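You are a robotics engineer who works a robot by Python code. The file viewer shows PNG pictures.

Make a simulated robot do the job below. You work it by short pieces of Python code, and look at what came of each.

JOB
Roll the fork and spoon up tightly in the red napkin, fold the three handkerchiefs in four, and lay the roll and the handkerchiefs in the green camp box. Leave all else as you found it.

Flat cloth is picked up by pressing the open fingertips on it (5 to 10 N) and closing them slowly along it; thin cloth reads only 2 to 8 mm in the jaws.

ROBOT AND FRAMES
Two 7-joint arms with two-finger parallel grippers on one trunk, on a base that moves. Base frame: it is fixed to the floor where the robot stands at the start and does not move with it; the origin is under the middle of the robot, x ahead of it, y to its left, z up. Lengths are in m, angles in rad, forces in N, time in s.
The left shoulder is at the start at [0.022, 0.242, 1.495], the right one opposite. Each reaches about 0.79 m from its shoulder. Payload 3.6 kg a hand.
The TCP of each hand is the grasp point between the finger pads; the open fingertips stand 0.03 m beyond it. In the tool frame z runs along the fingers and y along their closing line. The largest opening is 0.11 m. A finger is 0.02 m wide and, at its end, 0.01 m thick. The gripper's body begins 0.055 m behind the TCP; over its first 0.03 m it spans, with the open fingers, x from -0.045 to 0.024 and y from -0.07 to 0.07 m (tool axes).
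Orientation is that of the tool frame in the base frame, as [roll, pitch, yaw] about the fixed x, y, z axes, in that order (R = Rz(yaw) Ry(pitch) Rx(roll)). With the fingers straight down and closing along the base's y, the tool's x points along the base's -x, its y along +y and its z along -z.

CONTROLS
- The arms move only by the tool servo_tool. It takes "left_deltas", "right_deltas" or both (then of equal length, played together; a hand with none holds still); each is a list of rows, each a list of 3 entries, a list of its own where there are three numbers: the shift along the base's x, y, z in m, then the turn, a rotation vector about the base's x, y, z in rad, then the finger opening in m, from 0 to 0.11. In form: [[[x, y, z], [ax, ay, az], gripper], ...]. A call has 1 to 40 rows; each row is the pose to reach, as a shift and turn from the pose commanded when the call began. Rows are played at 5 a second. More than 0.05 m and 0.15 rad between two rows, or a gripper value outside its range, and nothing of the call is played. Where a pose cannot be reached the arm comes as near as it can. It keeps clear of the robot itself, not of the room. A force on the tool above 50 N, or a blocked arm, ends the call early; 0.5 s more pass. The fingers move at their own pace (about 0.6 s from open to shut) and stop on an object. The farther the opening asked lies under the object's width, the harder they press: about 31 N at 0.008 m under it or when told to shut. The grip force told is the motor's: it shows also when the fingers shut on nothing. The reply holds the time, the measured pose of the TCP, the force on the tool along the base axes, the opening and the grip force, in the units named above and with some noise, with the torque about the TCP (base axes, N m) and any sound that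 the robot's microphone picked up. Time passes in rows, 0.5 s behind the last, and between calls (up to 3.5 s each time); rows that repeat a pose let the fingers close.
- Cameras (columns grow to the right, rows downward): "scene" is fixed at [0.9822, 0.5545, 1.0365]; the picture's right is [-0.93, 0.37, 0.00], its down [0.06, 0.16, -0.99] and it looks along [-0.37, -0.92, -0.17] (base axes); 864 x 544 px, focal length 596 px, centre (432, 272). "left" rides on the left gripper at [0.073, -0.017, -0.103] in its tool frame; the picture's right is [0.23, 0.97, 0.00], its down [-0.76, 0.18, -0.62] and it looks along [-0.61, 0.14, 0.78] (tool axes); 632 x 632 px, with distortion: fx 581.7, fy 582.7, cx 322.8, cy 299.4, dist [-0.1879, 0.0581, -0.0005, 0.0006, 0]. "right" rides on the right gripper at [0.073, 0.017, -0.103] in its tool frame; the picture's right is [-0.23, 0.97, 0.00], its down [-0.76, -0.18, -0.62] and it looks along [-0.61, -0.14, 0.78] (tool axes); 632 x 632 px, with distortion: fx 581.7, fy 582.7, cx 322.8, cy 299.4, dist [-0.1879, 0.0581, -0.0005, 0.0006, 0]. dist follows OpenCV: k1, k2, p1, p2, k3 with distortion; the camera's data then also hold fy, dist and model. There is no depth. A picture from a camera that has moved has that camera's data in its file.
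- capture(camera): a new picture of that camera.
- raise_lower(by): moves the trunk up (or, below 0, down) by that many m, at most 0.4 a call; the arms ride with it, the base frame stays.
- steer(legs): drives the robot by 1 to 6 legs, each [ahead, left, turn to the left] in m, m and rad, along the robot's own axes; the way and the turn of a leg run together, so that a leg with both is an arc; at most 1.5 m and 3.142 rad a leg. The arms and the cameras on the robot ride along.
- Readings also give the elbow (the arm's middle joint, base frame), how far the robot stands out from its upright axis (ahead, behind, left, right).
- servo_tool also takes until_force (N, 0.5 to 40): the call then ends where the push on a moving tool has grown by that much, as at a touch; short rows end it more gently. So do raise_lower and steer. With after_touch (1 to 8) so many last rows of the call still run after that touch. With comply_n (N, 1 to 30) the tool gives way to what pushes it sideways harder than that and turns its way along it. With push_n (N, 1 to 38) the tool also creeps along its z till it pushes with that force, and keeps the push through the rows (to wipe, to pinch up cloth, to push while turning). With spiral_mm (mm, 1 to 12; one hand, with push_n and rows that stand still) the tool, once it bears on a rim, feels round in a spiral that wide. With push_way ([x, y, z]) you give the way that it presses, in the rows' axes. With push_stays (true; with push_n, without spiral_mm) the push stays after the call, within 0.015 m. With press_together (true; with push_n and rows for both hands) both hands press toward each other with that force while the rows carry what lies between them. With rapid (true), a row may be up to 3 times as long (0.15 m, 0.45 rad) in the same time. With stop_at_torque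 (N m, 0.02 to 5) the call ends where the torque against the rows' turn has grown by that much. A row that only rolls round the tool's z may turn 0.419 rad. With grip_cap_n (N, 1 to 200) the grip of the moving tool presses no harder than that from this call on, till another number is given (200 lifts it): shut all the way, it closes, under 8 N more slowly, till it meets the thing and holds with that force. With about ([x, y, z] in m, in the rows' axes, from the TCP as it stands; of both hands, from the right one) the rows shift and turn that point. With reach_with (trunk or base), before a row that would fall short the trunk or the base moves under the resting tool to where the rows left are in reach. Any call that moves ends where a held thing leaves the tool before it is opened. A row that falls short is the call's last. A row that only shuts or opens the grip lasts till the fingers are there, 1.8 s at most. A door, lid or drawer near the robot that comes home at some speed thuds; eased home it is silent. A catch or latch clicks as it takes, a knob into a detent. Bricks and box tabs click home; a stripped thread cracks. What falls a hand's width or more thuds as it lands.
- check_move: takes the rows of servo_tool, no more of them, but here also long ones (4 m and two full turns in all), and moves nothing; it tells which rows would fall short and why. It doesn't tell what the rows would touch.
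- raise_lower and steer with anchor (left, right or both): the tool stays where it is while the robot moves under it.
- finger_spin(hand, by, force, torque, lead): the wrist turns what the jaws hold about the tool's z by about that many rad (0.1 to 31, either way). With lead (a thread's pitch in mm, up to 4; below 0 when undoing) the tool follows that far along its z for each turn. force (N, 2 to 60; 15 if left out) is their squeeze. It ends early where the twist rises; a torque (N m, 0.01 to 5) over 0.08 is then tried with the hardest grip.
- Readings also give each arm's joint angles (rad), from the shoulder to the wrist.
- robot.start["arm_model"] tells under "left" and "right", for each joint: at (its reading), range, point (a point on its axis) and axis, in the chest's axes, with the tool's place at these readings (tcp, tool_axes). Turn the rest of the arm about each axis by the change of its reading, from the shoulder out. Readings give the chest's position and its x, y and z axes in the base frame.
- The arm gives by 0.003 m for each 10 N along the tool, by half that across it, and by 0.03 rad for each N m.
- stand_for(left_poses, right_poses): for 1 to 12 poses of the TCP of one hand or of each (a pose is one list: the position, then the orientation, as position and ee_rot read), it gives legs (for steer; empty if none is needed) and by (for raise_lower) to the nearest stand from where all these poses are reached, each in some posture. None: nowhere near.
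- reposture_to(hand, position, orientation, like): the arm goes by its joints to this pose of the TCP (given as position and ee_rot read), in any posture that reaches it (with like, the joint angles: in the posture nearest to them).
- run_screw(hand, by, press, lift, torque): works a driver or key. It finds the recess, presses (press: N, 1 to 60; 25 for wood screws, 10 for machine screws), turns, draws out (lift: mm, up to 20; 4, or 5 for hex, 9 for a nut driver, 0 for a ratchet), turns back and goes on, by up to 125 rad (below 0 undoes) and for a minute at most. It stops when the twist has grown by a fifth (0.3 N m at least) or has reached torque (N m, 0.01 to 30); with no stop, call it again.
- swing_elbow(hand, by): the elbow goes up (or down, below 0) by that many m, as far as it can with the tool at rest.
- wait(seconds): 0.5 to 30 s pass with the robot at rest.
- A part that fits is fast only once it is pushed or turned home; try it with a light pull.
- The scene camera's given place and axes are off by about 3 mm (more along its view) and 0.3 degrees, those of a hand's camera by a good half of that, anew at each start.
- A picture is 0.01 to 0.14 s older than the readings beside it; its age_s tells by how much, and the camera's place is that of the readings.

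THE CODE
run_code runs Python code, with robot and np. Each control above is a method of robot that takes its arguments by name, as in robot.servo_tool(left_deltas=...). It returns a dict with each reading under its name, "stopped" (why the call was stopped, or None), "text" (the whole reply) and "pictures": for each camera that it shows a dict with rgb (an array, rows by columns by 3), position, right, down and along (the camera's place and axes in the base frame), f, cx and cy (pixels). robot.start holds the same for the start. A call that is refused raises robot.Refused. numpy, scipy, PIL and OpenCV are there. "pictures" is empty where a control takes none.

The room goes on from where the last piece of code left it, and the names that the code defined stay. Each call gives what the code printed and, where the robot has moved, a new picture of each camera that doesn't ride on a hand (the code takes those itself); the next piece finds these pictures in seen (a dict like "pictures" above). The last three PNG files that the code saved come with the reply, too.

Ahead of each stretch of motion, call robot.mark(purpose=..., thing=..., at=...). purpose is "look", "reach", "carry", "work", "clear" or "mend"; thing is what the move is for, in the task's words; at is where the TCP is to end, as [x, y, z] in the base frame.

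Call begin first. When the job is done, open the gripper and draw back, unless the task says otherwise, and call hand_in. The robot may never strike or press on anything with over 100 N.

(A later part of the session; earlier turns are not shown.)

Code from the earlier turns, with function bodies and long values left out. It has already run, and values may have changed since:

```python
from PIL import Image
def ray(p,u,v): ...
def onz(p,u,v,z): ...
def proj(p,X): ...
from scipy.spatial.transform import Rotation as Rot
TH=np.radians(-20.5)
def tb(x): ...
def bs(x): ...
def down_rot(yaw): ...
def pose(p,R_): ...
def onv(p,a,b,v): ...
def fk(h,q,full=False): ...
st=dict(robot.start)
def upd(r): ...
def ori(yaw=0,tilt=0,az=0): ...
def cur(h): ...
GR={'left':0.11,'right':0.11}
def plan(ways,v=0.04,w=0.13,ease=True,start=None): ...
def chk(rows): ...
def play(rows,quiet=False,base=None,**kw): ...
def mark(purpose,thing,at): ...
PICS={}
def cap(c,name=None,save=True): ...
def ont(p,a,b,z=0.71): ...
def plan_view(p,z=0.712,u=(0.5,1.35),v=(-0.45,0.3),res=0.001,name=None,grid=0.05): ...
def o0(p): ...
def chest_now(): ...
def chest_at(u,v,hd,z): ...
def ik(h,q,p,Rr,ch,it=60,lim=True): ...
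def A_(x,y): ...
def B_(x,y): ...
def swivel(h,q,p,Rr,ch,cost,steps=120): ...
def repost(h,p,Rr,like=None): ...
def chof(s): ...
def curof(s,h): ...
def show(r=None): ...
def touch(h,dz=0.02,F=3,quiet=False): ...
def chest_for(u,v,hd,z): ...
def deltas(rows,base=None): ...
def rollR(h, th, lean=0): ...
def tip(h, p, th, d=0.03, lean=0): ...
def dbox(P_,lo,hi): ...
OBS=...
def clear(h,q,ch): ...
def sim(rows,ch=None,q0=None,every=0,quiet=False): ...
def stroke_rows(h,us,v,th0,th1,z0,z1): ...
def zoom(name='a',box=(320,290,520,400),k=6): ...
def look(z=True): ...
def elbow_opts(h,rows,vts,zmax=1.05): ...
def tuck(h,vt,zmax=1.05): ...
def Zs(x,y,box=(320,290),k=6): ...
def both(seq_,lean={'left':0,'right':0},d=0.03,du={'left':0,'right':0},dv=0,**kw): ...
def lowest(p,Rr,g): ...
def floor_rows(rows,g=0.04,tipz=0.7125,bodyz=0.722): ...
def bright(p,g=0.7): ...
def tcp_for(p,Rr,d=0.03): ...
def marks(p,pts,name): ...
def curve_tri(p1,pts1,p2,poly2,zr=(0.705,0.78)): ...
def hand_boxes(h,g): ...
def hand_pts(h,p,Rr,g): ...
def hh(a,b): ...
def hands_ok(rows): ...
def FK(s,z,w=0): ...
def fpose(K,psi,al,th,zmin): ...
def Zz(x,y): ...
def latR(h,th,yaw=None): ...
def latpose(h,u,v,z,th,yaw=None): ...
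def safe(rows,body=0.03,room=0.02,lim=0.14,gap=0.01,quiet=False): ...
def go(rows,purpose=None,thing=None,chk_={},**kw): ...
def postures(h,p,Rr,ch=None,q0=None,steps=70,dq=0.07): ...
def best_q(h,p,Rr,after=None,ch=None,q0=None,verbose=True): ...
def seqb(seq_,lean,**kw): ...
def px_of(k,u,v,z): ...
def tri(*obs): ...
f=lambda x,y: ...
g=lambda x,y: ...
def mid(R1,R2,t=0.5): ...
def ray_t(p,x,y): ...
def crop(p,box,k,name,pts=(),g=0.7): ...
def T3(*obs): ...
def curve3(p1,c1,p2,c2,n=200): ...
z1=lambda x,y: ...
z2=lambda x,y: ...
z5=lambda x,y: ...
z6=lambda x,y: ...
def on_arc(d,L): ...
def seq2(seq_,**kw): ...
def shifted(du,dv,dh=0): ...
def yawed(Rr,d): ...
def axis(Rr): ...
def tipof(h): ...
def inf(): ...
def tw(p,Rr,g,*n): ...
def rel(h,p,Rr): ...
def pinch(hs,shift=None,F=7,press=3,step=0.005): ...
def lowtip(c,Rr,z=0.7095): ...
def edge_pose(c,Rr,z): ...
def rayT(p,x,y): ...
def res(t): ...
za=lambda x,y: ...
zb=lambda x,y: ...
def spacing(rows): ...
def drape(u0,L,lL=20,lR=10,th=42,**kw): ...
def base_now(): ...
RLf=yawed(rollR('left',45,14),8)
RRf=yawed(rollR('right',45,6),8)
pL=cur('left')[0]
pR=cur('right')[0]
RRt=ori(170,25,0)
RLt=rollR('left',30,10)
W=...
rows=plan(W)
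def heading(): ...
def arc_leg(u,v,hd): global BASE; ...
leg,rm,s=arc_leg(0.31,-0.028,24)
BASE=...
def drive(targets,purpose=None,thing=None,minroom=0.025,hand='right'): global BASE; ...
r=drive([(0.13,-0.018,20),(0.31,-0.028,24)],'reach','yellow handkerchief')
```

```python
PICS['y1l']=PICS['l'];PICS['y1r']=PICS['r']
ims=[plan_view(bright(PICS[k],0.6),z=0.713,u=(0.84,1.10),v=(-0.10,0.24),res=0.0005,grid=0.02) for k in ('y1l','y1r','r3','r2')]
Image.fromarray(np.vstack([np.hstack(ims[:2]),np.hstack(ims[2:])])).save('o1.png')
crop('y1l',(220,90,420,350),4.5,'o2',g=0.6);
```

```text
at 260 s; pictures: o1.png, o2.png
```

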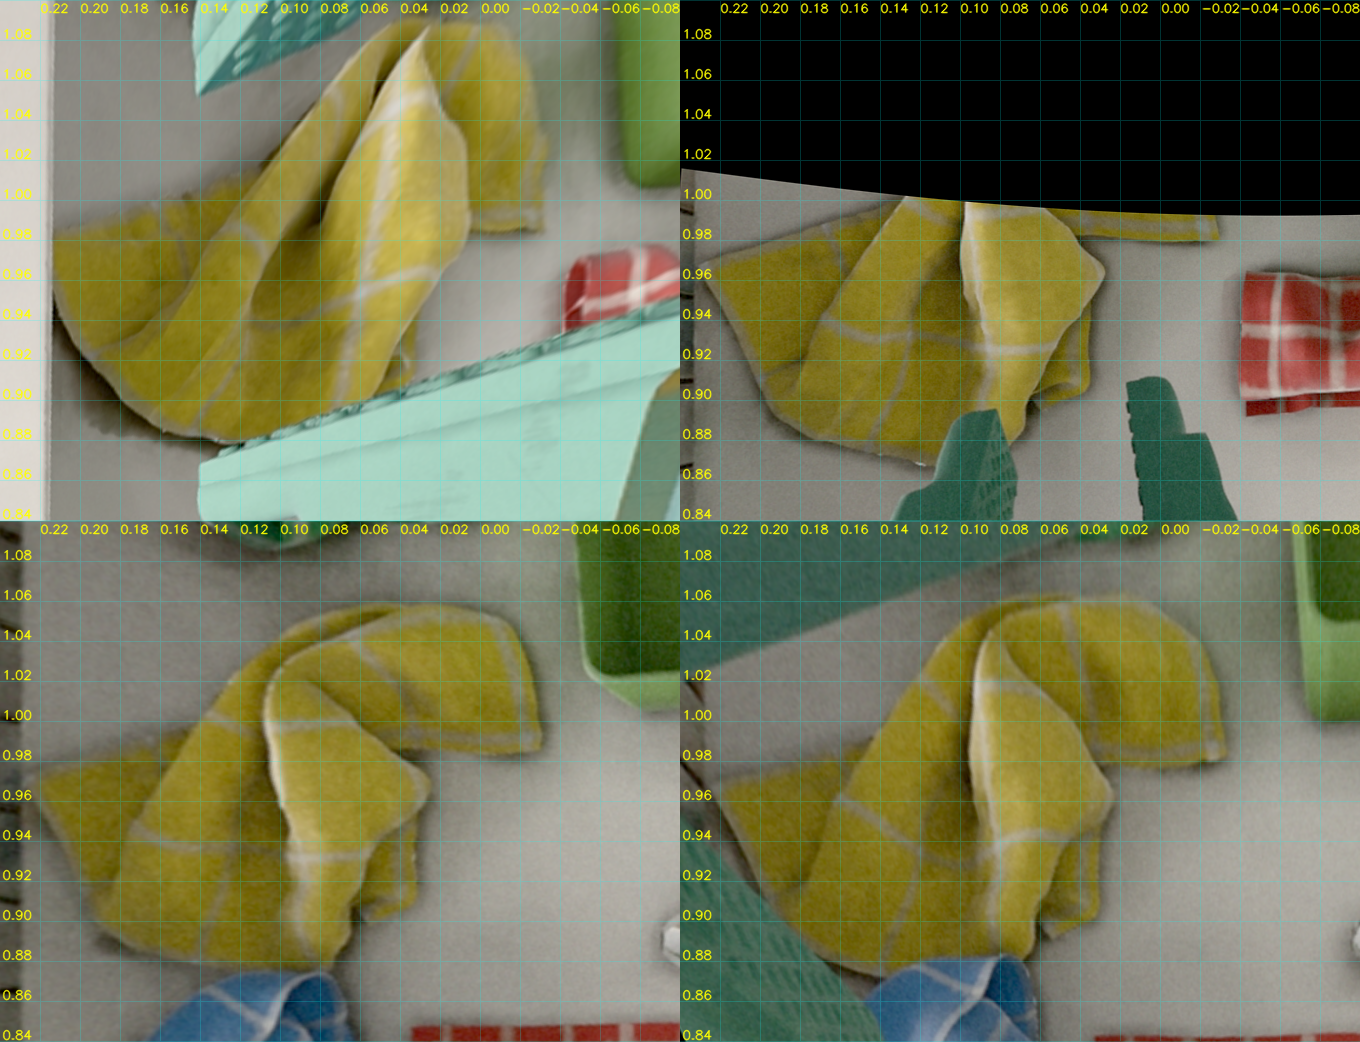

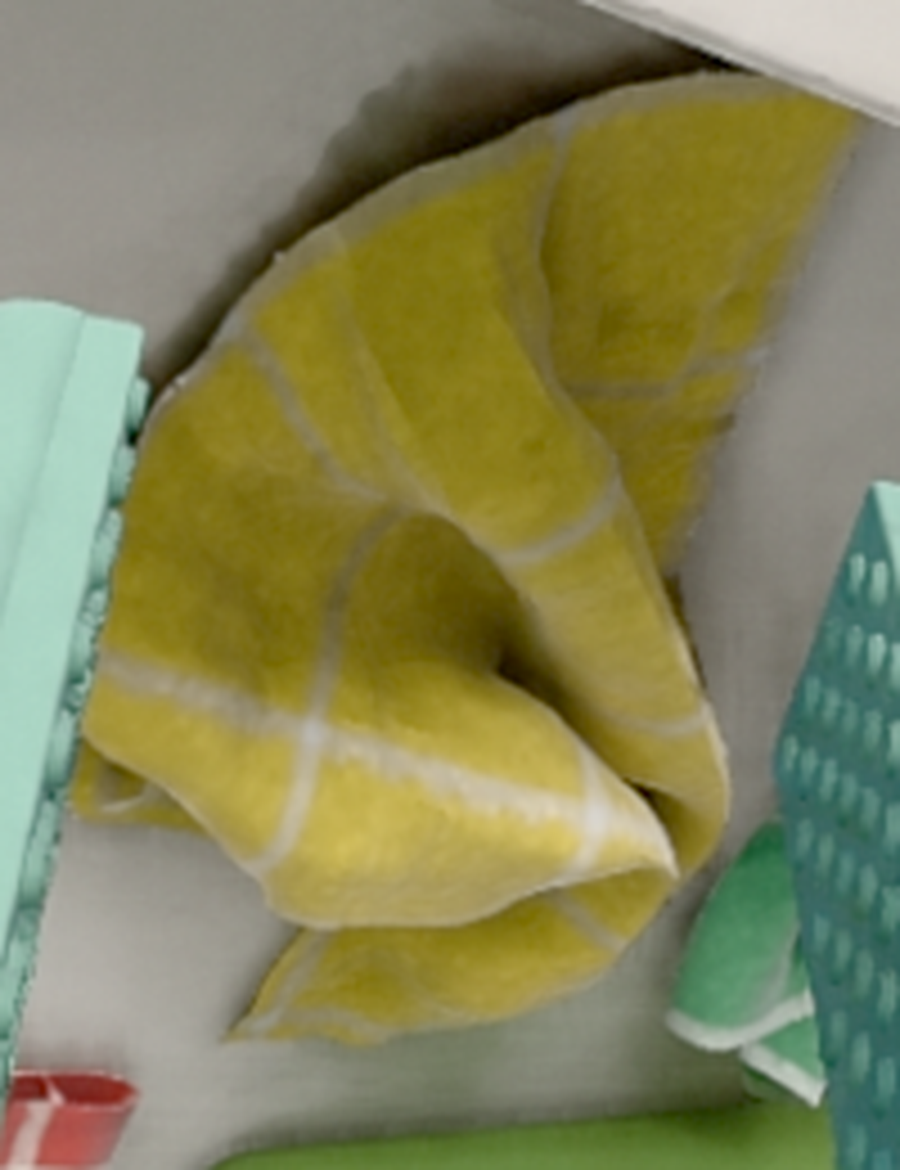

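```python
RY=ori(185,24,5);py=edge_pose([0.991,-0.017],RY,0.7125)
rows=plan({'right':[(py+[-0.012,0,0.06],RY,0.027)]})
r2=plan({'right':[(py,RY,0.027)]},start={'right':rows['right'][-1][:2]});sim(r2,q0=sim(rows,quiet=True))
r=go(rows,'reach','yellow handkerchief')
if r: cap('right','r');PICS['y2r']=PICS['r'];plan_view(bright(PICS['r'],0.55),z=0.7115,u=(0.92,1.06),v=(-0.09,0.05),res=0.0002,grid=0.02,name='o1')
```

```text
right q [ 0.85  0.25 -0.7   0.81  0.67 -1.2  -2.09] err 0.0001 elbow [ 0.689 -0.19   1.002] room 0.115 body 0.145 limit 0.65
right q [ 0.79  0.32 -0.63  1.15  0.77 -1.52 -1.95] err 0.0000 elbow [ 0.686 -0.219  0.996] room 0.103 body 0.154 limit 0.73
hands gap 0.200 (row 0), lowest body z 0.838, room 0.184
  >> right joints allow a turn about the tool's z of: [4.712, -1.222]
l [0.7144 0.2523 0.9461] z [ 0.52  0.01 -0.85] x [-0.26  0.95 -0.15] w 0.0401 g 0.1 F [ 0.1 -0.1  0.3] elb [0.39  0.222 0.927] q [ 0.4  -0.12 -0.29  2.05  0.83 -2.26 -0.55]
r [ 0.975  -0.0171  0.8039] z [ 0.4   0.03 -0.92] x [0.91 0.09 0.4 ] w 0.0282 g 0.1 F [0.  0.4 0.1] elb [ 0.687 -0.22   0.998] q [ 0.8   0.33 -0.65  1.15  0.78 -1.52 -1.94]
t 261.7 base [ 0.311 -0.026] 23.2 chest [ 0.349 -0.011  1.219] cx [ 0.911  0.395 -0.12 ]
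at 262 s; pictures: scene, r.png, o1.png
```

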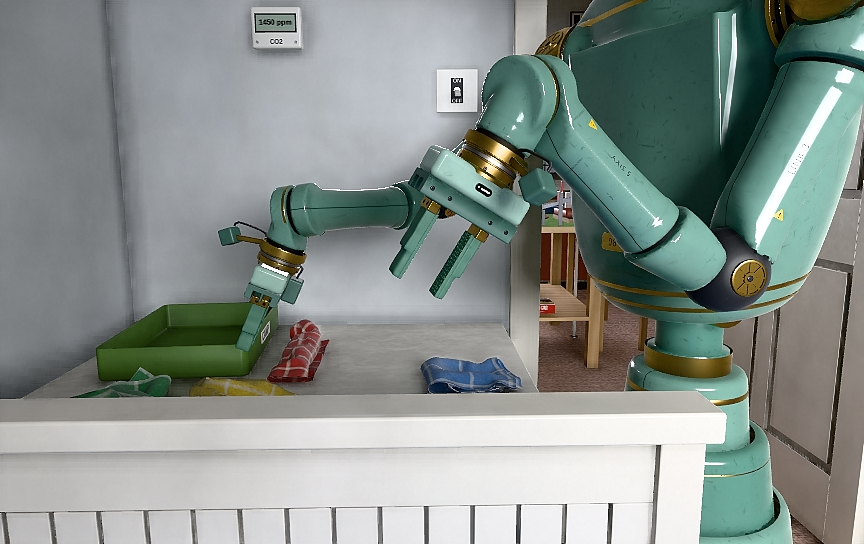

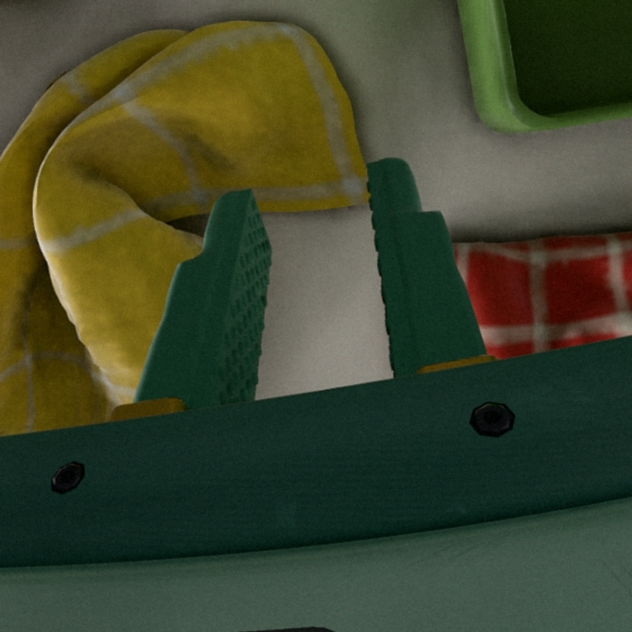

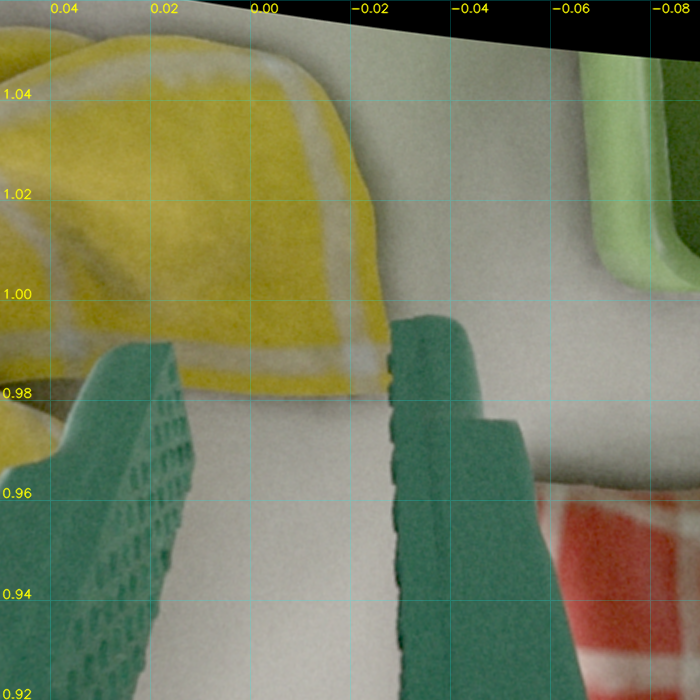

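```python
py=edge_pose([0.988,-0.0155],RY,0.7125)
rows=plan({'right':[(py+[-0.003,0,0.02],RY,0.028,2),(py,RY,0.028,3)]})
r=go(rows,'reach','yellow handkerchief')
if r and not r['stopped']:
    mark('work','yellow handkerchief',cur('right')[0]);r=pinch(['right'],shift={'right':[0,0.003,0]},F=7,press=3,step=0.006);cap('right','r')
```

```text
right q [ 0.84  0.25 -0.71  0.83  0.68 -1.21 -2.07] err 0.0001 elbow [ 0.689 -0.192  1.002] room 0.116 body 0.145 limit 0.65
hands gap 0.247 (row 0), lowest body z 0.778, room 0.171
  >> right joints allow a turn about the tool's z of: [6.109, -1.047]
l [0.7144 0.2522 0.946 ] z [ 0.52  0.01 -0.85] x [-0.26  0.95 -0.15] w 0.0401 g 0.0 F [ 0.2 -0.5  0.2] elb [0.39  0.222 0.927] q [ 0.4  -0.12 -0.29  2.05  0.83 -2.26 -0.55]
r [ 0.9856 -0.016   0.7446] z [ 0.41  0.04 -0.91] x [0.91 0.07 0.41] w 0.0282 g 0.0 F [0.1 0.6 0.1] elb [ 0.688 -0.193  1.001] q [ 0.84  0.26 -0.72  0.84  0.68 -1.21 -2.06]
t 263.1 base [ 0.311 -0.026] 23.3 chest [ 0.349 -0.011  1.219] cx [ 0.911  0.395 -0.12 ]
  >> right joints allow a turn about the tool's z of: [5.934, -1.047]
l [0.714  0.2524 0.9462] z [ 0.52  0.01 -0.85] x [-0.26  0.95 -0.15] w 0.0401 g 0.1 F [ 0.2 -0.2  0.3] elb [0.39  0.222 0.927] q [ 0.4  -0.12 -0.29  2.05  0.83 -2.26 -0.55]
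r [ 0.9857 -0.0125  0.7401] z [ 0.41  0.04 -0.91] x [0.91 0.07 0.42] w 0.0019 g 25.3 F [-0.2 -0.8  6.3] elb [ 0.688 -0.188  1.002] q [ 0.85  0.24 -0.72  0.8   0.66 -1.18 -2.07]
t 265.4 base [ 0.311 -0.026] 23.3 chest [ 0.349 -0.011  1.219] cx [ 0.911  0.395 -0.12 ]
at 265 s; pictures: scene, r.png
```

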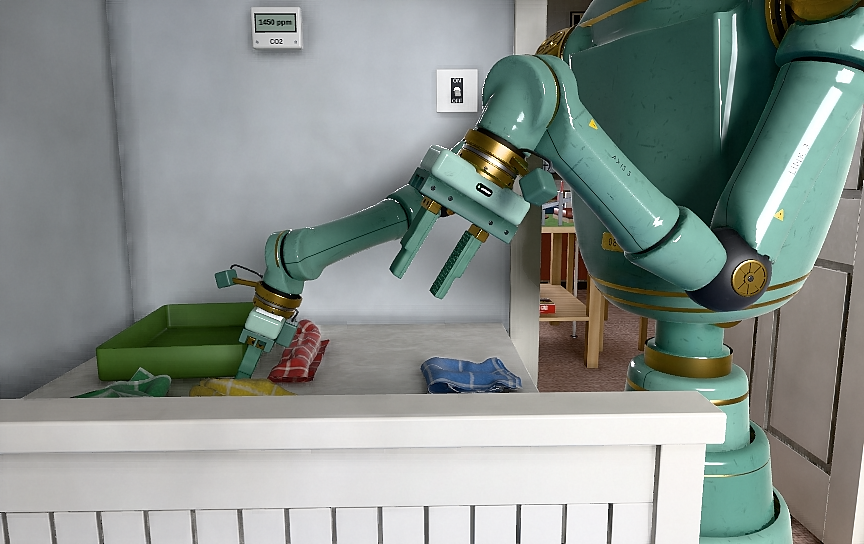

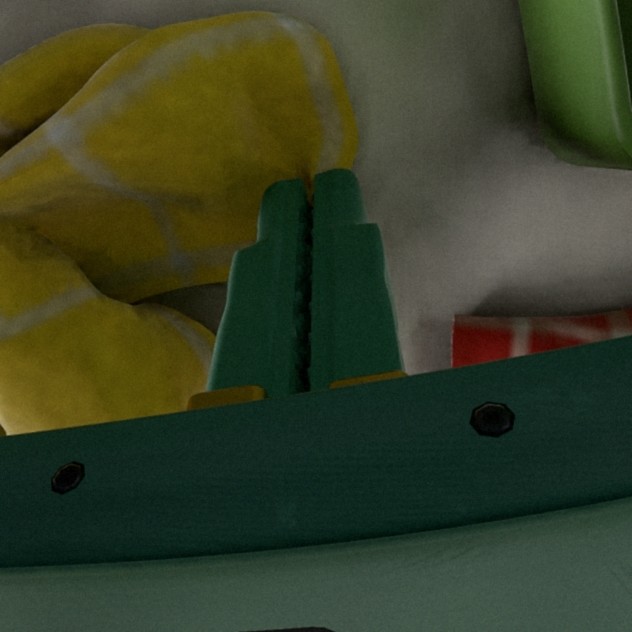

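```python
for th in (45,52):
    RH=yawed(rollR('right',th,0),20)
    rows=plan({'right':[tw([0.985,0.015,0.79],mid(RY,RH,0.15),0),tw([0.94,0.075,0.92],mid(RY,RH,0.6),0),tw([0.885,0.125,1.05],RH,0)]});print(th,safe(rows))
```

```text
right q [ 0.73 -0.25 -0.33  1.86  0.46 -2.23 -0.51] err 0.0000 elbow [ 0.608 -0.067  0.988] room 0.116 body 0.058 limit 0.15
hands gap 0.125 (row 12), lowest body z 0.798, room 0.161
45 True
right q [ 0.66 -0.2  -0.39  1.93  0.33 -2.05 -0.56] err 0.0000 elbow [ 0.599 -0.086  0.972] room 0.116 body 0.060 limit 0.20
hands gap 0.121 (row 12), lowest body z 0.797, room 0.162
52 True
at 265 s; pictures: none, as the robot has not moved
```

```python
RH=yawed(rollR('right',52,0),20)
rows=plan({'right':[tw([0.985,0.015,0.79],mid(RY,RH,0.15),0),tw([0.945,0.07,0.92],mid(RY,RH,0.6),0),tw([0.89,0.115,1.06],RH,0)]},v=0.03)
r=go(rows,'carry','yellow handkerchief')
if r: zoom('a',(220,140,440,400),4);drive([(0.225,-0.02,3)])
```

```text
right q [ 0.68 -0.19 -0.36  1.95  0.37 -2.09 -0.57] err 0.0000 elbow [ 0.605 -0.086  0.975] room 0.116 body 0.063 limit 0.21
hands gap 0.135 (row 13), lowest body z 0.797, room 0.162
  >> right joints allow a turn about the tool's z of: [0.175, -3.491]
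l [0.7144 0.2525 0.9461] z [ 0.52  0.01 -0.85] x [-0.26  0.95 -0.15] w 0.0401 g 0.1 F [ 0.5 -0.1  0.2] elb [0.39  0.223 0.928] q [ 0.4  -0.12 -0.29  2.05  0.83 -2.26 -0.55]
r [0.8676 0.1067 1.0755] z [ 0.74  0.27 -0.62] x [ 0.34 -0.94 -0.  ] w 0.0019 g 25.0 F [ 0.5  1.  -0.8] elb [ 0.601 -0.086  0.973] q [ 0.67 -0.2  -0.36  1.95  0.36 -2.08 -0.59]
t 268.7 base [ 0.311 -0.026] 23.2 chest [ 0.349 -0.011  1.22 ] cx [ 0.911  0.395 -0.12 ]
legs [[-0.083, 0.025, -0.352]] arm room {'left': 0.068, 'right': 0.105} hand room 0.111 tips {'left': array([0.715, 0.097, 0.921]), 'right': array([ 0.817, -0.088,  1.057])}
at 269 s; pictures: scene, a.png
```

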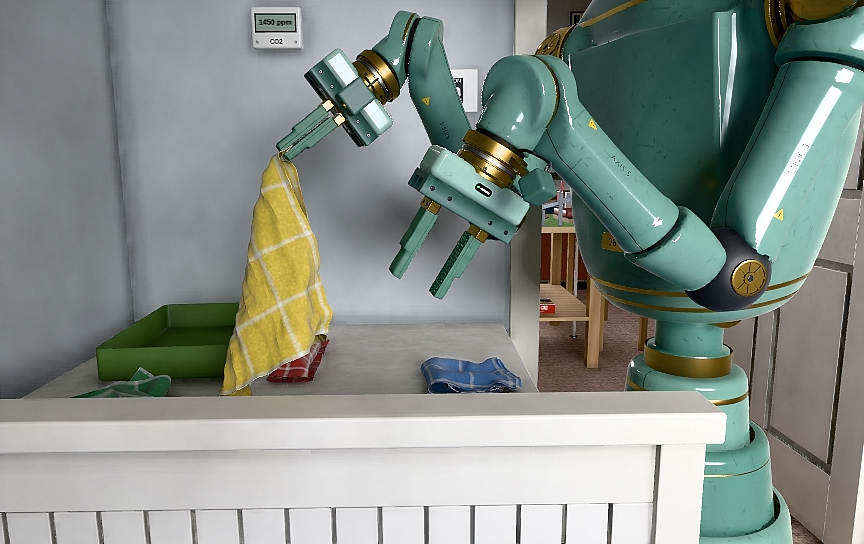

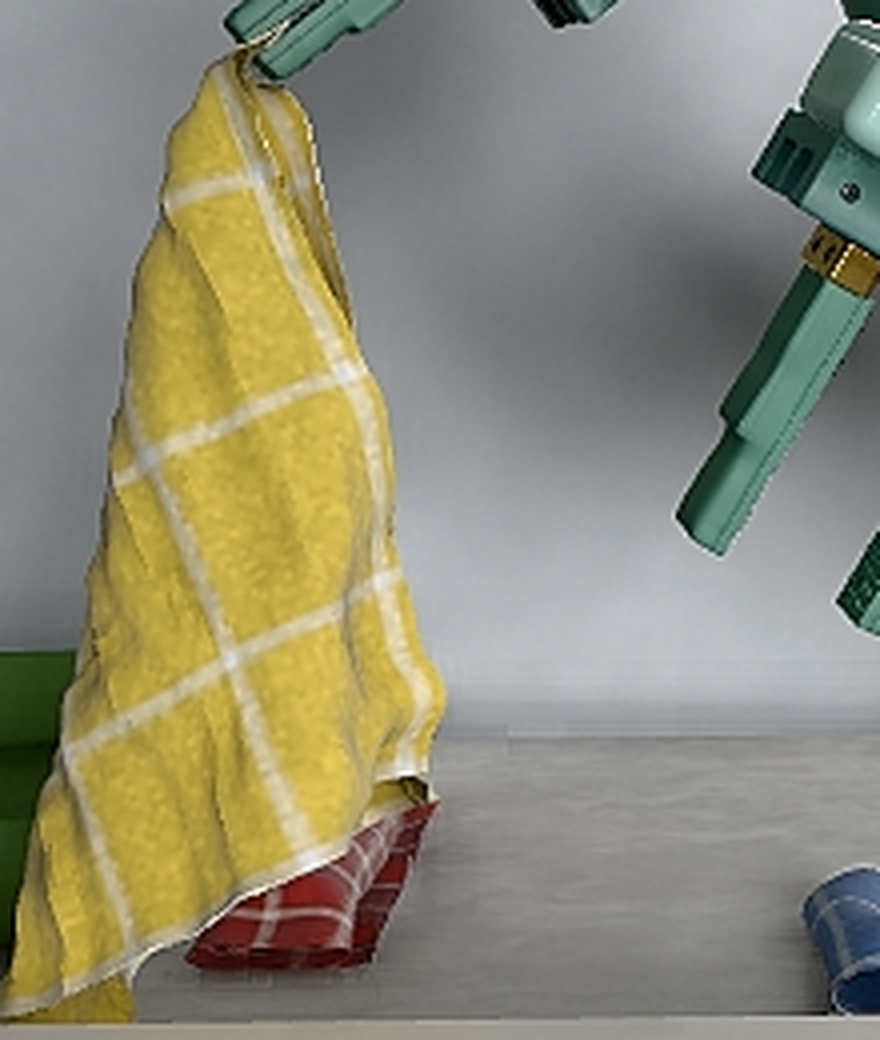

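```python
r=drive([(0.245,-0.025,19),(0.215,-0.02,3)],'carry','yellow handkerchief')
```

```text
legs [[-0.061, 0.025, -0.073], [-0.029, 0.011, -0.279]] arm room {'left': 0.068, 'right': 0.113} hand room 0.111 tips {'left': array([0.705, 0.097, 0.921]), 'right': array([ 0.807, -0.088,  1.057])}
l [0.6926 0.0993 0.9462] z [ 0.49 -0.17 -0.85] x [ 0.09  0.98 -0.15] w 0.0401 g 0.0 F [-0.2  0.   0.4] elb [0.377 0.184 0.928] q [ 0.4  -0.12 -0.29  2.05  0.83 -2.26 -0.55]
r [ 0.7853 -0.0913  1.075 ] z [ 0.79 -0.   -0.62] x [-0. -1.  0.] w 0.0019 g 25.2 F [ 0.6  1.  -0.5] elb [ 0.468 -0.179  0.973] q [ 0.67 -0.2  -0.36  1.95  0.36 -2.08 -0.59]
t 270.9 base [ 0.214 -0.02 ] 3.0 chest [ 0.259 -0.02   1.219] cx [ 0.991  0.052 -0.12 ]
at 271 s; pictures: scene
```

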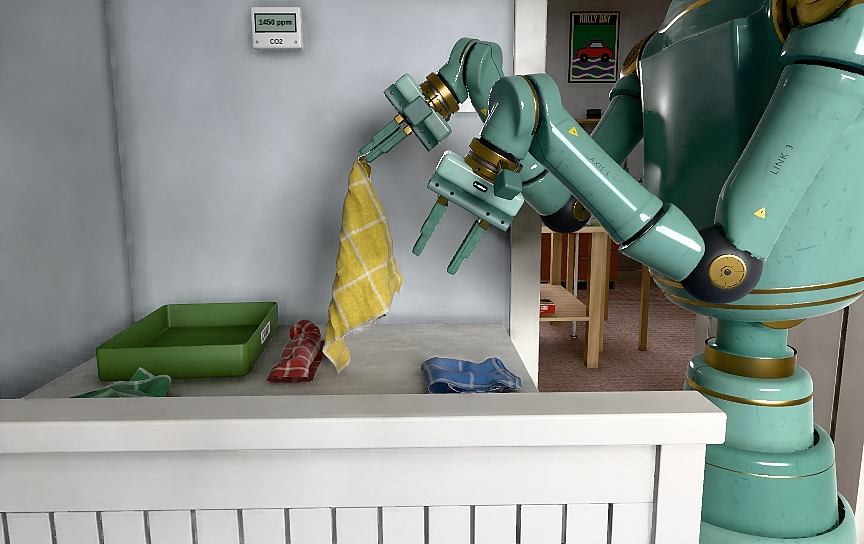

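```python
look(False);zoom('a',(290,140,470,400),4);print(tipof('right'),tipof('left'))
```

```text
[ 0.80889591 -0.09134493  1.05648342] [0.70740091 0.09413333 0.9206454 ]
at 273 s; pictures: l.png, r.png, a.png
```

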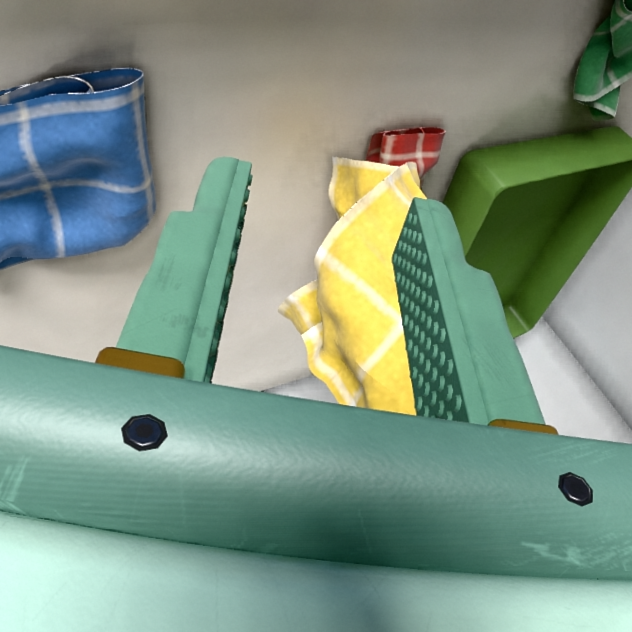

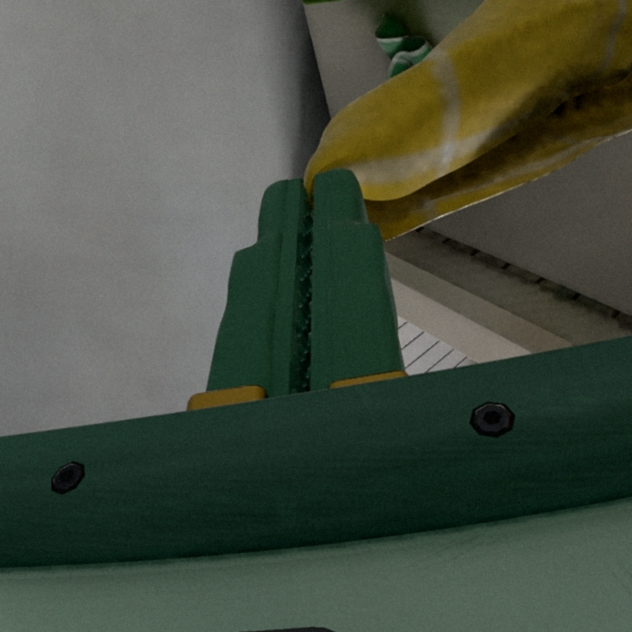

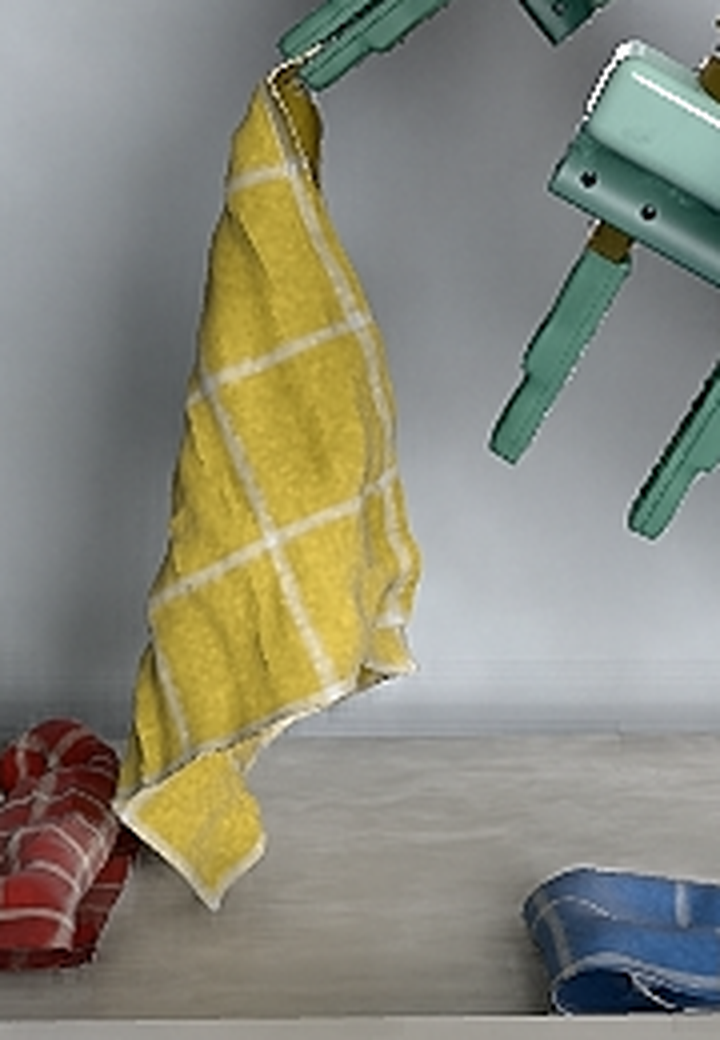

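```python
PICS['y3l']=PICS['l'];PICS['y3s']=PICS['sz'];print(tb(PICS['l']['position']).round(3))
crop('l',(260,140,430,410),4,'o1',g=1.3);crop('sz',(350,250,410,330),13,'o2',g=1.1);
```

```text
[0.633 0.189 1.014]
at 273 s; pictures: o1.png, o2.png
```

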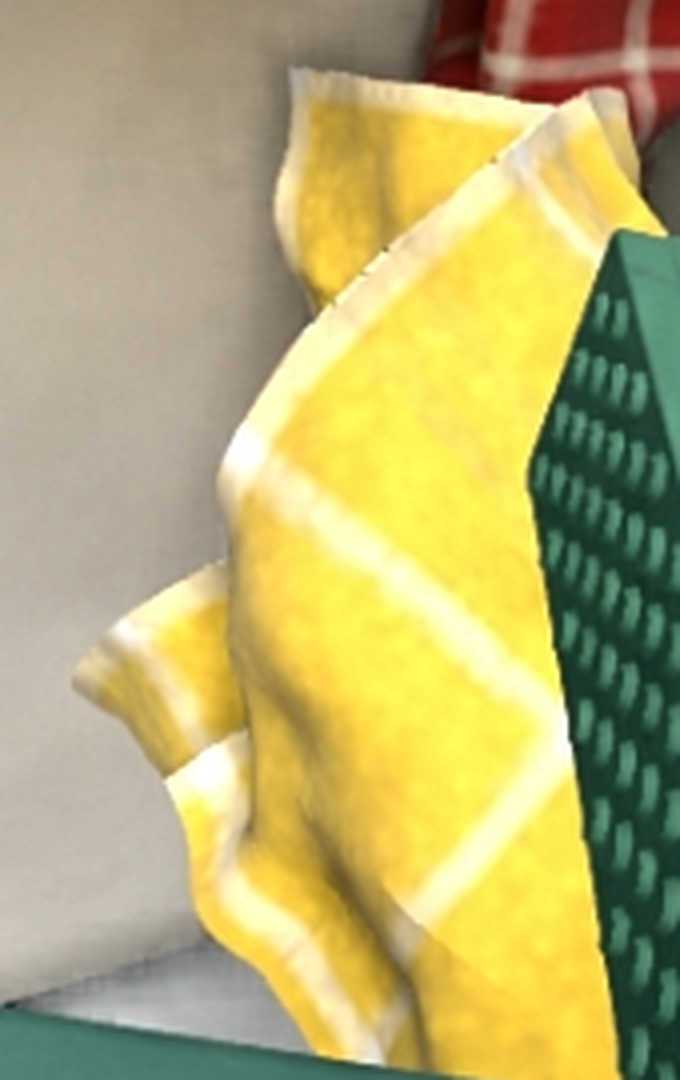

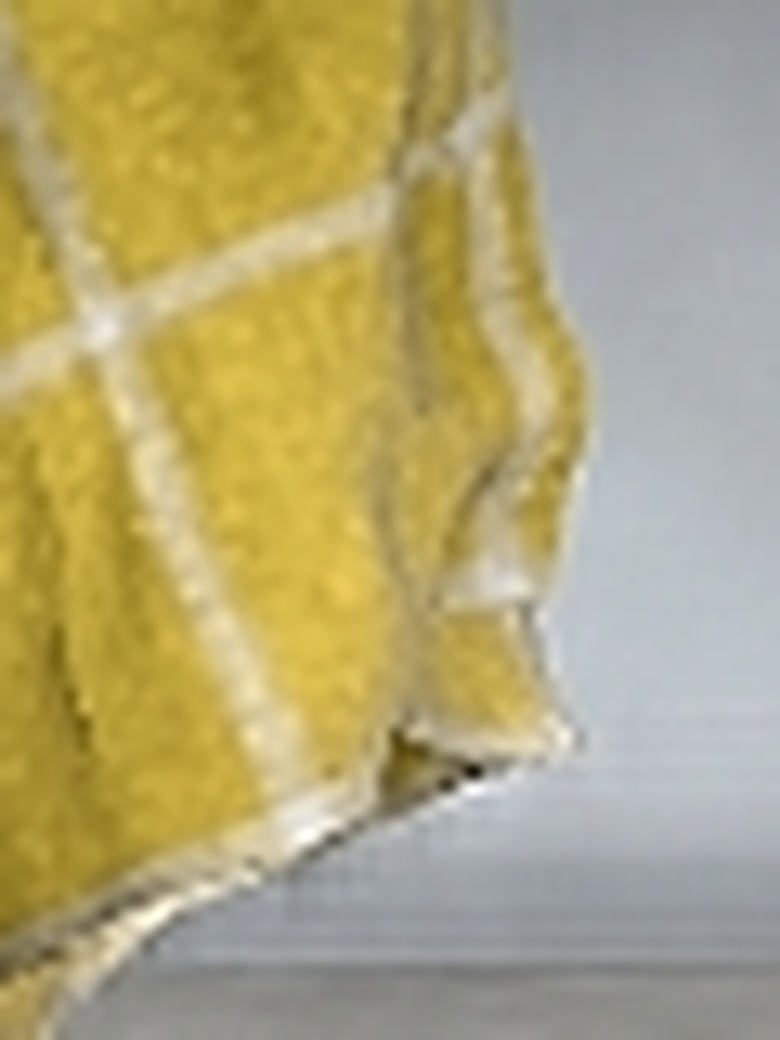

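```python
za=lambda x,y:(260+x/4-.37,140+y/4-.37); zs=lambda x,y:(350+x/13-.46,250+y/13-.46)
for n,a,b in [('left corner',(165,777),(545,602)),('right corner',(72,680),(577,742)),('stripe at bottom hem',(245,450),(300,820)),('cross',(555,740),(100,325)),('stripe at side hem',(368,1040),(480,135)),('diag corner',(295,70),None)]:
    if b: print(n,T3(('y3l',*za(*a)),('y3s',*zs(*b))))
print(T3(('y3l',*za(295,70)),('y3s',290+215/4,140+908/4)))
```

```text
left corner (array([ 0.7734, -0.0839,  0.8405]), [0.0064, 0.0064])
right corner (array([ 0.7673, -0.0785,  0.823 ]), [0.005, 0.005])
stripe at bottom hem (array([ 0.7974, -0.0473,  0.8168]), [0.0011, 0.0011])
cross (array([ 0.8213, -0.0573,  0.8751]), [0.0006, 0.0006])
stripe at side hem (array([ 0.7808, -0.0848,  0.8957]), [0.0036, 0.0036])
(array([ 0.8475, -0.0461,  0.7313]), [0.0038, 0.0038])
at 273 s; pictures: none, as the robot has not moved
```

```python
pts=[onv(PICS['y3l'],*za(165,777),v_) for v_ in (-0.06,-0.08,-0.10,-0.12,-0.14)]+[onv(PICS['y3l'],*za(72,680),v_) for v_ in (-0.06,-0.08,-0.10,-0.12,-0.14)]
print(np.array(pts));crop('y3s',(350,250,410,330),13,'o2',pts,g=1.1)
cap('left','l');cap('scene','sz',False);print(np.abs(PICS['l']['rgb'].astype(int)-PICS['y3l']['rgb']).mean(),np.abs(PICS['sz']['rgb'][250:330,350:410].astype(int)-PICS['y3s']['rgb'][250:330,350:410]).mean());crop('l',(260,140,430,410),4,'o1',g=1.3);
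```

```text
[[ 0.764 -0.06   0.861]
 [ 0.774 -0.08   0.849]
 [ 0.785 -0.1    0.837]
 [ 0.795 -0.12   0.825]
 [ 0.806 -0.14   0.812]
 [ 0.759 -0.06   0.842]
 [ 0.769 -0.08   0.828]
 [ 0.779 -0.1    0.814]
 [ 0.789 -0.12   0.8  ]
 [ 0.799 -0.14   0.787]]
6.917228308764621 8.299583333333333
at 276 s; pictures: o2.png, l.png, o1.png
```

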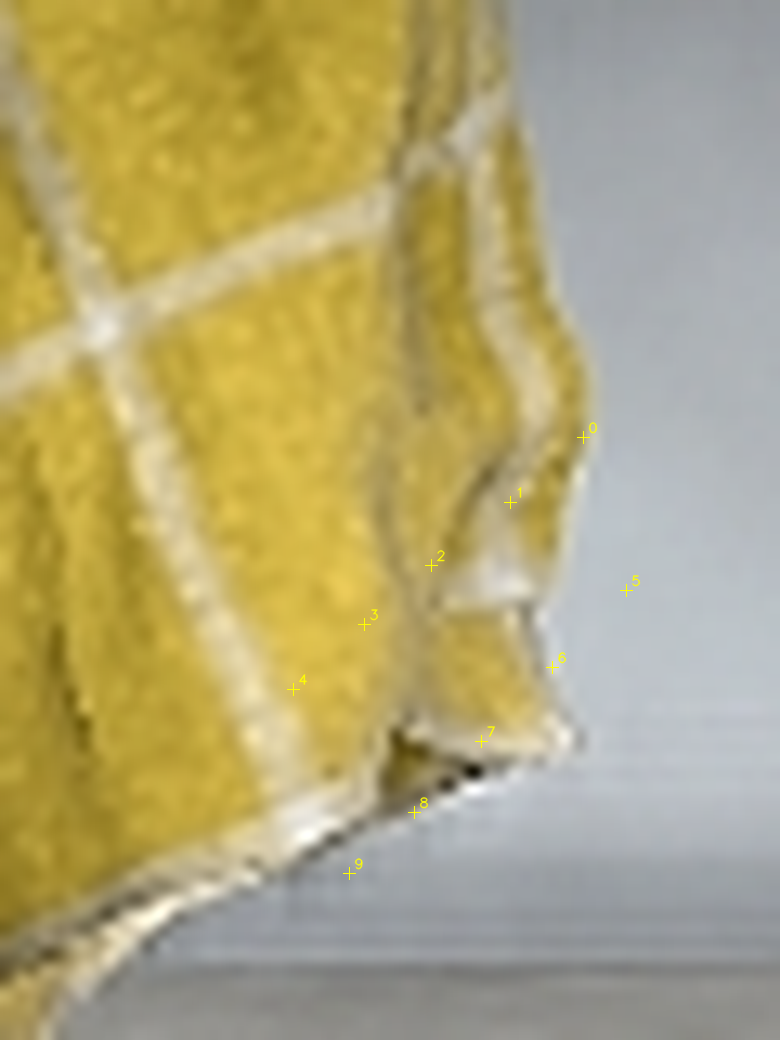

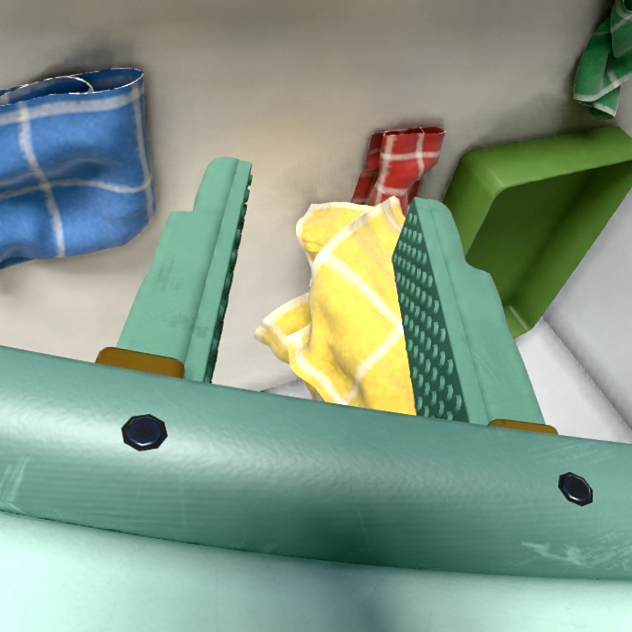

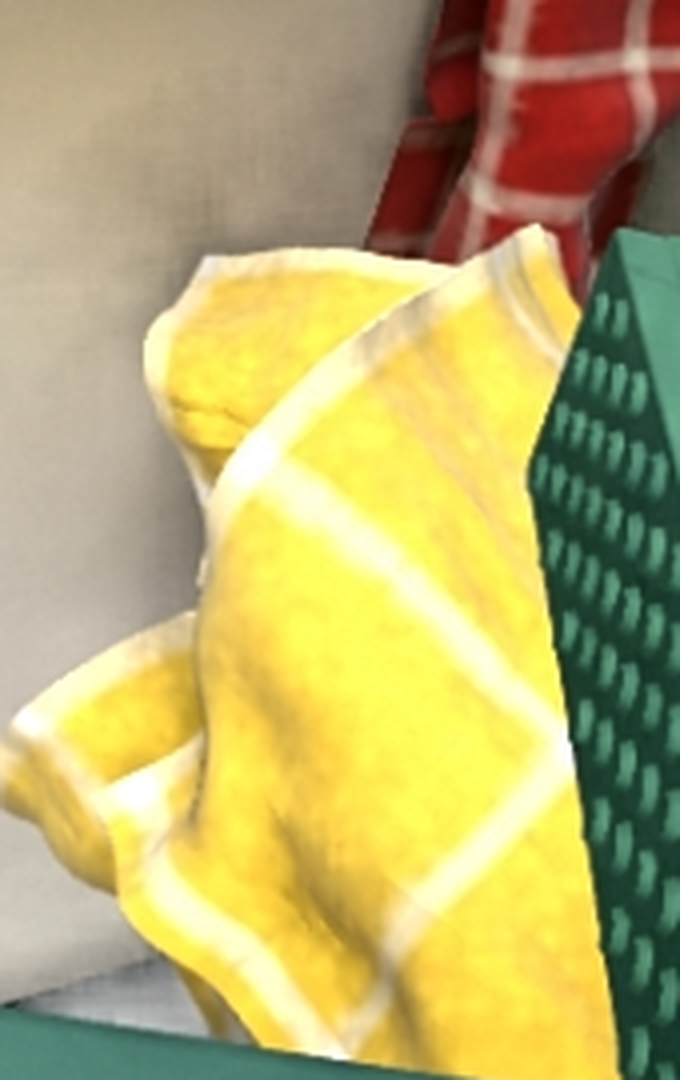

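```python
for az,tl_ in ((-35,58),(-45,58),(-55,58)):
    RLa=ori(az,tl_,az);ap=np.array([0.775,-0.09,0.805])
    rows=plan({'left':[tw(ap-0.075*axis(RLa),RLa,0.03),tw(ap+0.01*axis(RLa),RLa,0.03)]});print(az,safe(rows))
```

```text
left q [ 0.32 -0.36 -0.29  1.28  0.34 -0.74 -0.32] err 0.0000 elbow [0.357 0.109 0.94 ] room 0.079 body -0.042 limit 0.04
NOT SAFE left (np.float64(0.0), np.float64(0.079), np.float64(-0.042), np.float64(0.04))
hands gap 0.107 (row 5), lowest body z 0.777, room 0.147
-35 False
left q [ 0.37 -0.35 -0.21  1.24  0.63 -0.88 -0.61] err 0.0000 elbow [0.372 0.114 0.943] room 0.079 body -0.025 limit 0.05
NOT SAFE left (np.float64(0.0), np.float64(0.079), np.float64(-0.025), np.float64(0.05))
hands gap 0.117 (row 5), lowest body z 0.777, room 0.132
-45 False
left q [ 0.45 -0.36 -0.11  1.17  0.84 -1.06 -0.81] err 0.0000 elbow [0.392 0.117 0.951] room 0.079 body -0.004 limit 0.04
NOT SAFE left (np.float64(0.0), np.float64(0.079), np.float64(-0.004), np.float64(0.04))
hands gap 0.124 (row 5), lowest body z 0.777, room 0.115
-55 False
at 276 s; pictures: none, as the robot has not moved
```

```python
RLh=rollR('left',40,15)
for az,tl_ in ((-30,58),(-45,58)):
  for av in (-0.09,-0.04):
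    RLa=ori(az,tl_,az);ap=np.array([0.775,av,0.805])
    print(az,av,end=' ');best_q('left',tcp_for(ap-0.075*axis(RLa),RLa),RLa,[tw(ap+0.012*axis(RLa),RLa,0.03),tw([0.76,0.03,0.88],mid(RLa,RLh),0),tw([0.75,0.085,0.985],RLh,0)])
RRh=rollR('right',52,0)
for av in (-0.09,-0.04): rows=plan({'right':[tw([0.81,av,1.03],RRh,0),tw([0.75,-0.15,0.985],rollR('right',44,0),0)]});sim(rows)
```

```text
-30 -0.09 best (array([ 0.45,  0.18, -0.95,  1.74,  0.18, -1.01,  0.82]), array([0.381, 0.261, 0.928]), array([0.071, 0.081, 0.41 , 0.   ]))
-30 -0.04 best (array([ 0.36,  0.26, -0.81,  1.83,  0.28, -0.97,  0.64]), array([0.354, 0.287, 0.923]), array([0.07 , 0.092, 0.47 , 0.   ]))
-45 -0.09 best (array([ 0.43,  0.2 , -0.75,  1.7 ,  0.66, -0.9 ,  0.16]), array([0.377, 0.271, 0.928]), array([0.071, 0.083, 0.41 , 0.   ]))
-45 -0.04 best (array([ 0.35,  0.25, -0.6 ,  1.76,  0.82, -0.94, -0.01]), array([0.355, 0.289, 0.924]), array([0.07 , 0.089, 0.47 , 0.   ]))
right q [ 0.43 -0.13 -0.26  2.16  0.49 -2.16 -0.64] err 0.0000 elbow [ 0.408 -0.207  0.932] room 0.131 body 0.053 limit 0.26
right q [ 0.43 -0.13 -0.25  2.16  0.49 -2.16 -0.65] err 0.0001 elbow [ 0.408 -0.206  0.932] room 0.133 body 0.049 limit 0.18
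at 276 s; pictures: none, as the robot has not moved
```

```python
def jpath(h,q1,n=12,g=None):
    q0=np.array(st[h+'_joint angles']);c,C=chest_now();rows=[];w=[9,9]
    for t in np.linspace(0,1,n+1)[1:]:
        q=q0+(q1-q0)*t;tcp,Rm=fk(h,q)[:2];rows.append((C@tcp+c,Rot.from_matrix(C@Rm),GR[h]));w=np.minimum(w,clear(h,q,(c,C)))
    print('joint path room/body',np.round(w,3),'tips',[tuple((p+0.03*axis(R_)).round(3).tolist()) for p,R_,_ in rows[1::3]]);hands_ok({h:rows});return w
rows=plan({'right':[tw([0.81,-0.075,1.03],RRh,0,4)]})
r=go(rows,'work','yellow handkerchief')
RLa=ori(-35,58,-35);ap=np.array([0.775,-0.075,0.805]);pa=tcp_for(ap-0.075*axis(RLa),RLa)
qb=best_q('left',pa,RLa,[tw(ap+0.012*axis(RLa),RLa,0.03),tw([0.76,0.03,0.88],mid(RLa,RLh),0),tw([0.75,0.085,0.985],RLh,0)])
w=jpath('left',qb)
if min(w)>0.03:
    mark('reach','yellow handkerchief',pa);repost('left',pa,RLa,qb);look(False);zoom('a',(290,140,470,400),4)
```

```text
right q [ 0.64 -0.17 -0.42  1.91  0.31 -1.97 -0.56] err 0.0001 elbow [ 0.461 -0.187  0.964] room 0.141 body 0.061 limit 0.21
hands gap 0.113 (row 3), lowest body z 1.025, room 0.227
  >> right joints allow a turn about the tool's z of: [0.175, -4.014]
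l [0.6924 0.099  0.9464] z [ 0.49 -0.17 -0.85] x [ 0.09  0.98 -0.15] w 0.0401 g 0.0 F [-0.1  0.3  0.3] elb [0.377 0.184 0.928] q [ 0.4  -0.12 -0.29  2.05  0.83 -2.26 -0.55]
r [ 0.7857 -0.0744  1.0485] z [ 0.79 -0.   -0.62] x [-0. -1. -0.] w 0.0019 g 24.8 F [ 0.7  0.7 -0.4] elb [ 0.46  -0.186  0.965] q [ 0.64 -0.17 -0.42  1.9   0.3  -1.98 -0.56]
t 276.8 base [ 0.214 -0.02 ] 3.0 chest [ 0.258 -0.02   1.219] cx [ 0.991  0.052 -0.12 ]
best (array([ 0.4 ,  0.21, -0.83,  1.76,  0.35, -0.94,  0.53]), array([0.367, 0.272, 0.925]), array([0.071, 0.084, 0.44 , 0.   ]))
joint path room/body [0.067 0.057] tips [(0.719, 0.067, 0.912), (0.731, 0.03, 0.896), (0.735, -0.002, 0.876), (0.728, -0.03, 0.853)]
hands gap 0.071 (row 6), lowest body z 0.822, room 0.151
l [ 0.702  -0.0239  0.8603] z [ 0.7  -0.48 -0.53] x [-0.43  0.31 -0.85] w 0.0401 g 0.1 F [-0.3  0.4  0.5] elb [0.364 0.268 0.924] q [ 0.39  0.2  -0.82  1.76  0.36 -0.94  0.52]
r [ 0.7858 -0.0745  1.0486] z [ 0.79 -0.   -0.62] x [-0. -1. -0.] w 0.0019 g 25.1 F [ 0.6  0.9 -0.3] elb [ 0.46  -0.186  0.965] q [ 0.64 -0.18 -0.42  1.9   0.3  -1.98 -0.56]
t 278.7 base [ 0.214 -0.02 ] 3.0 chest [ 0.258 -0.02   1.219] cx [ 0.991  0.052 -0.12 ]
at 279 s; pictures: scene, l.png, r.png, a.png
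```

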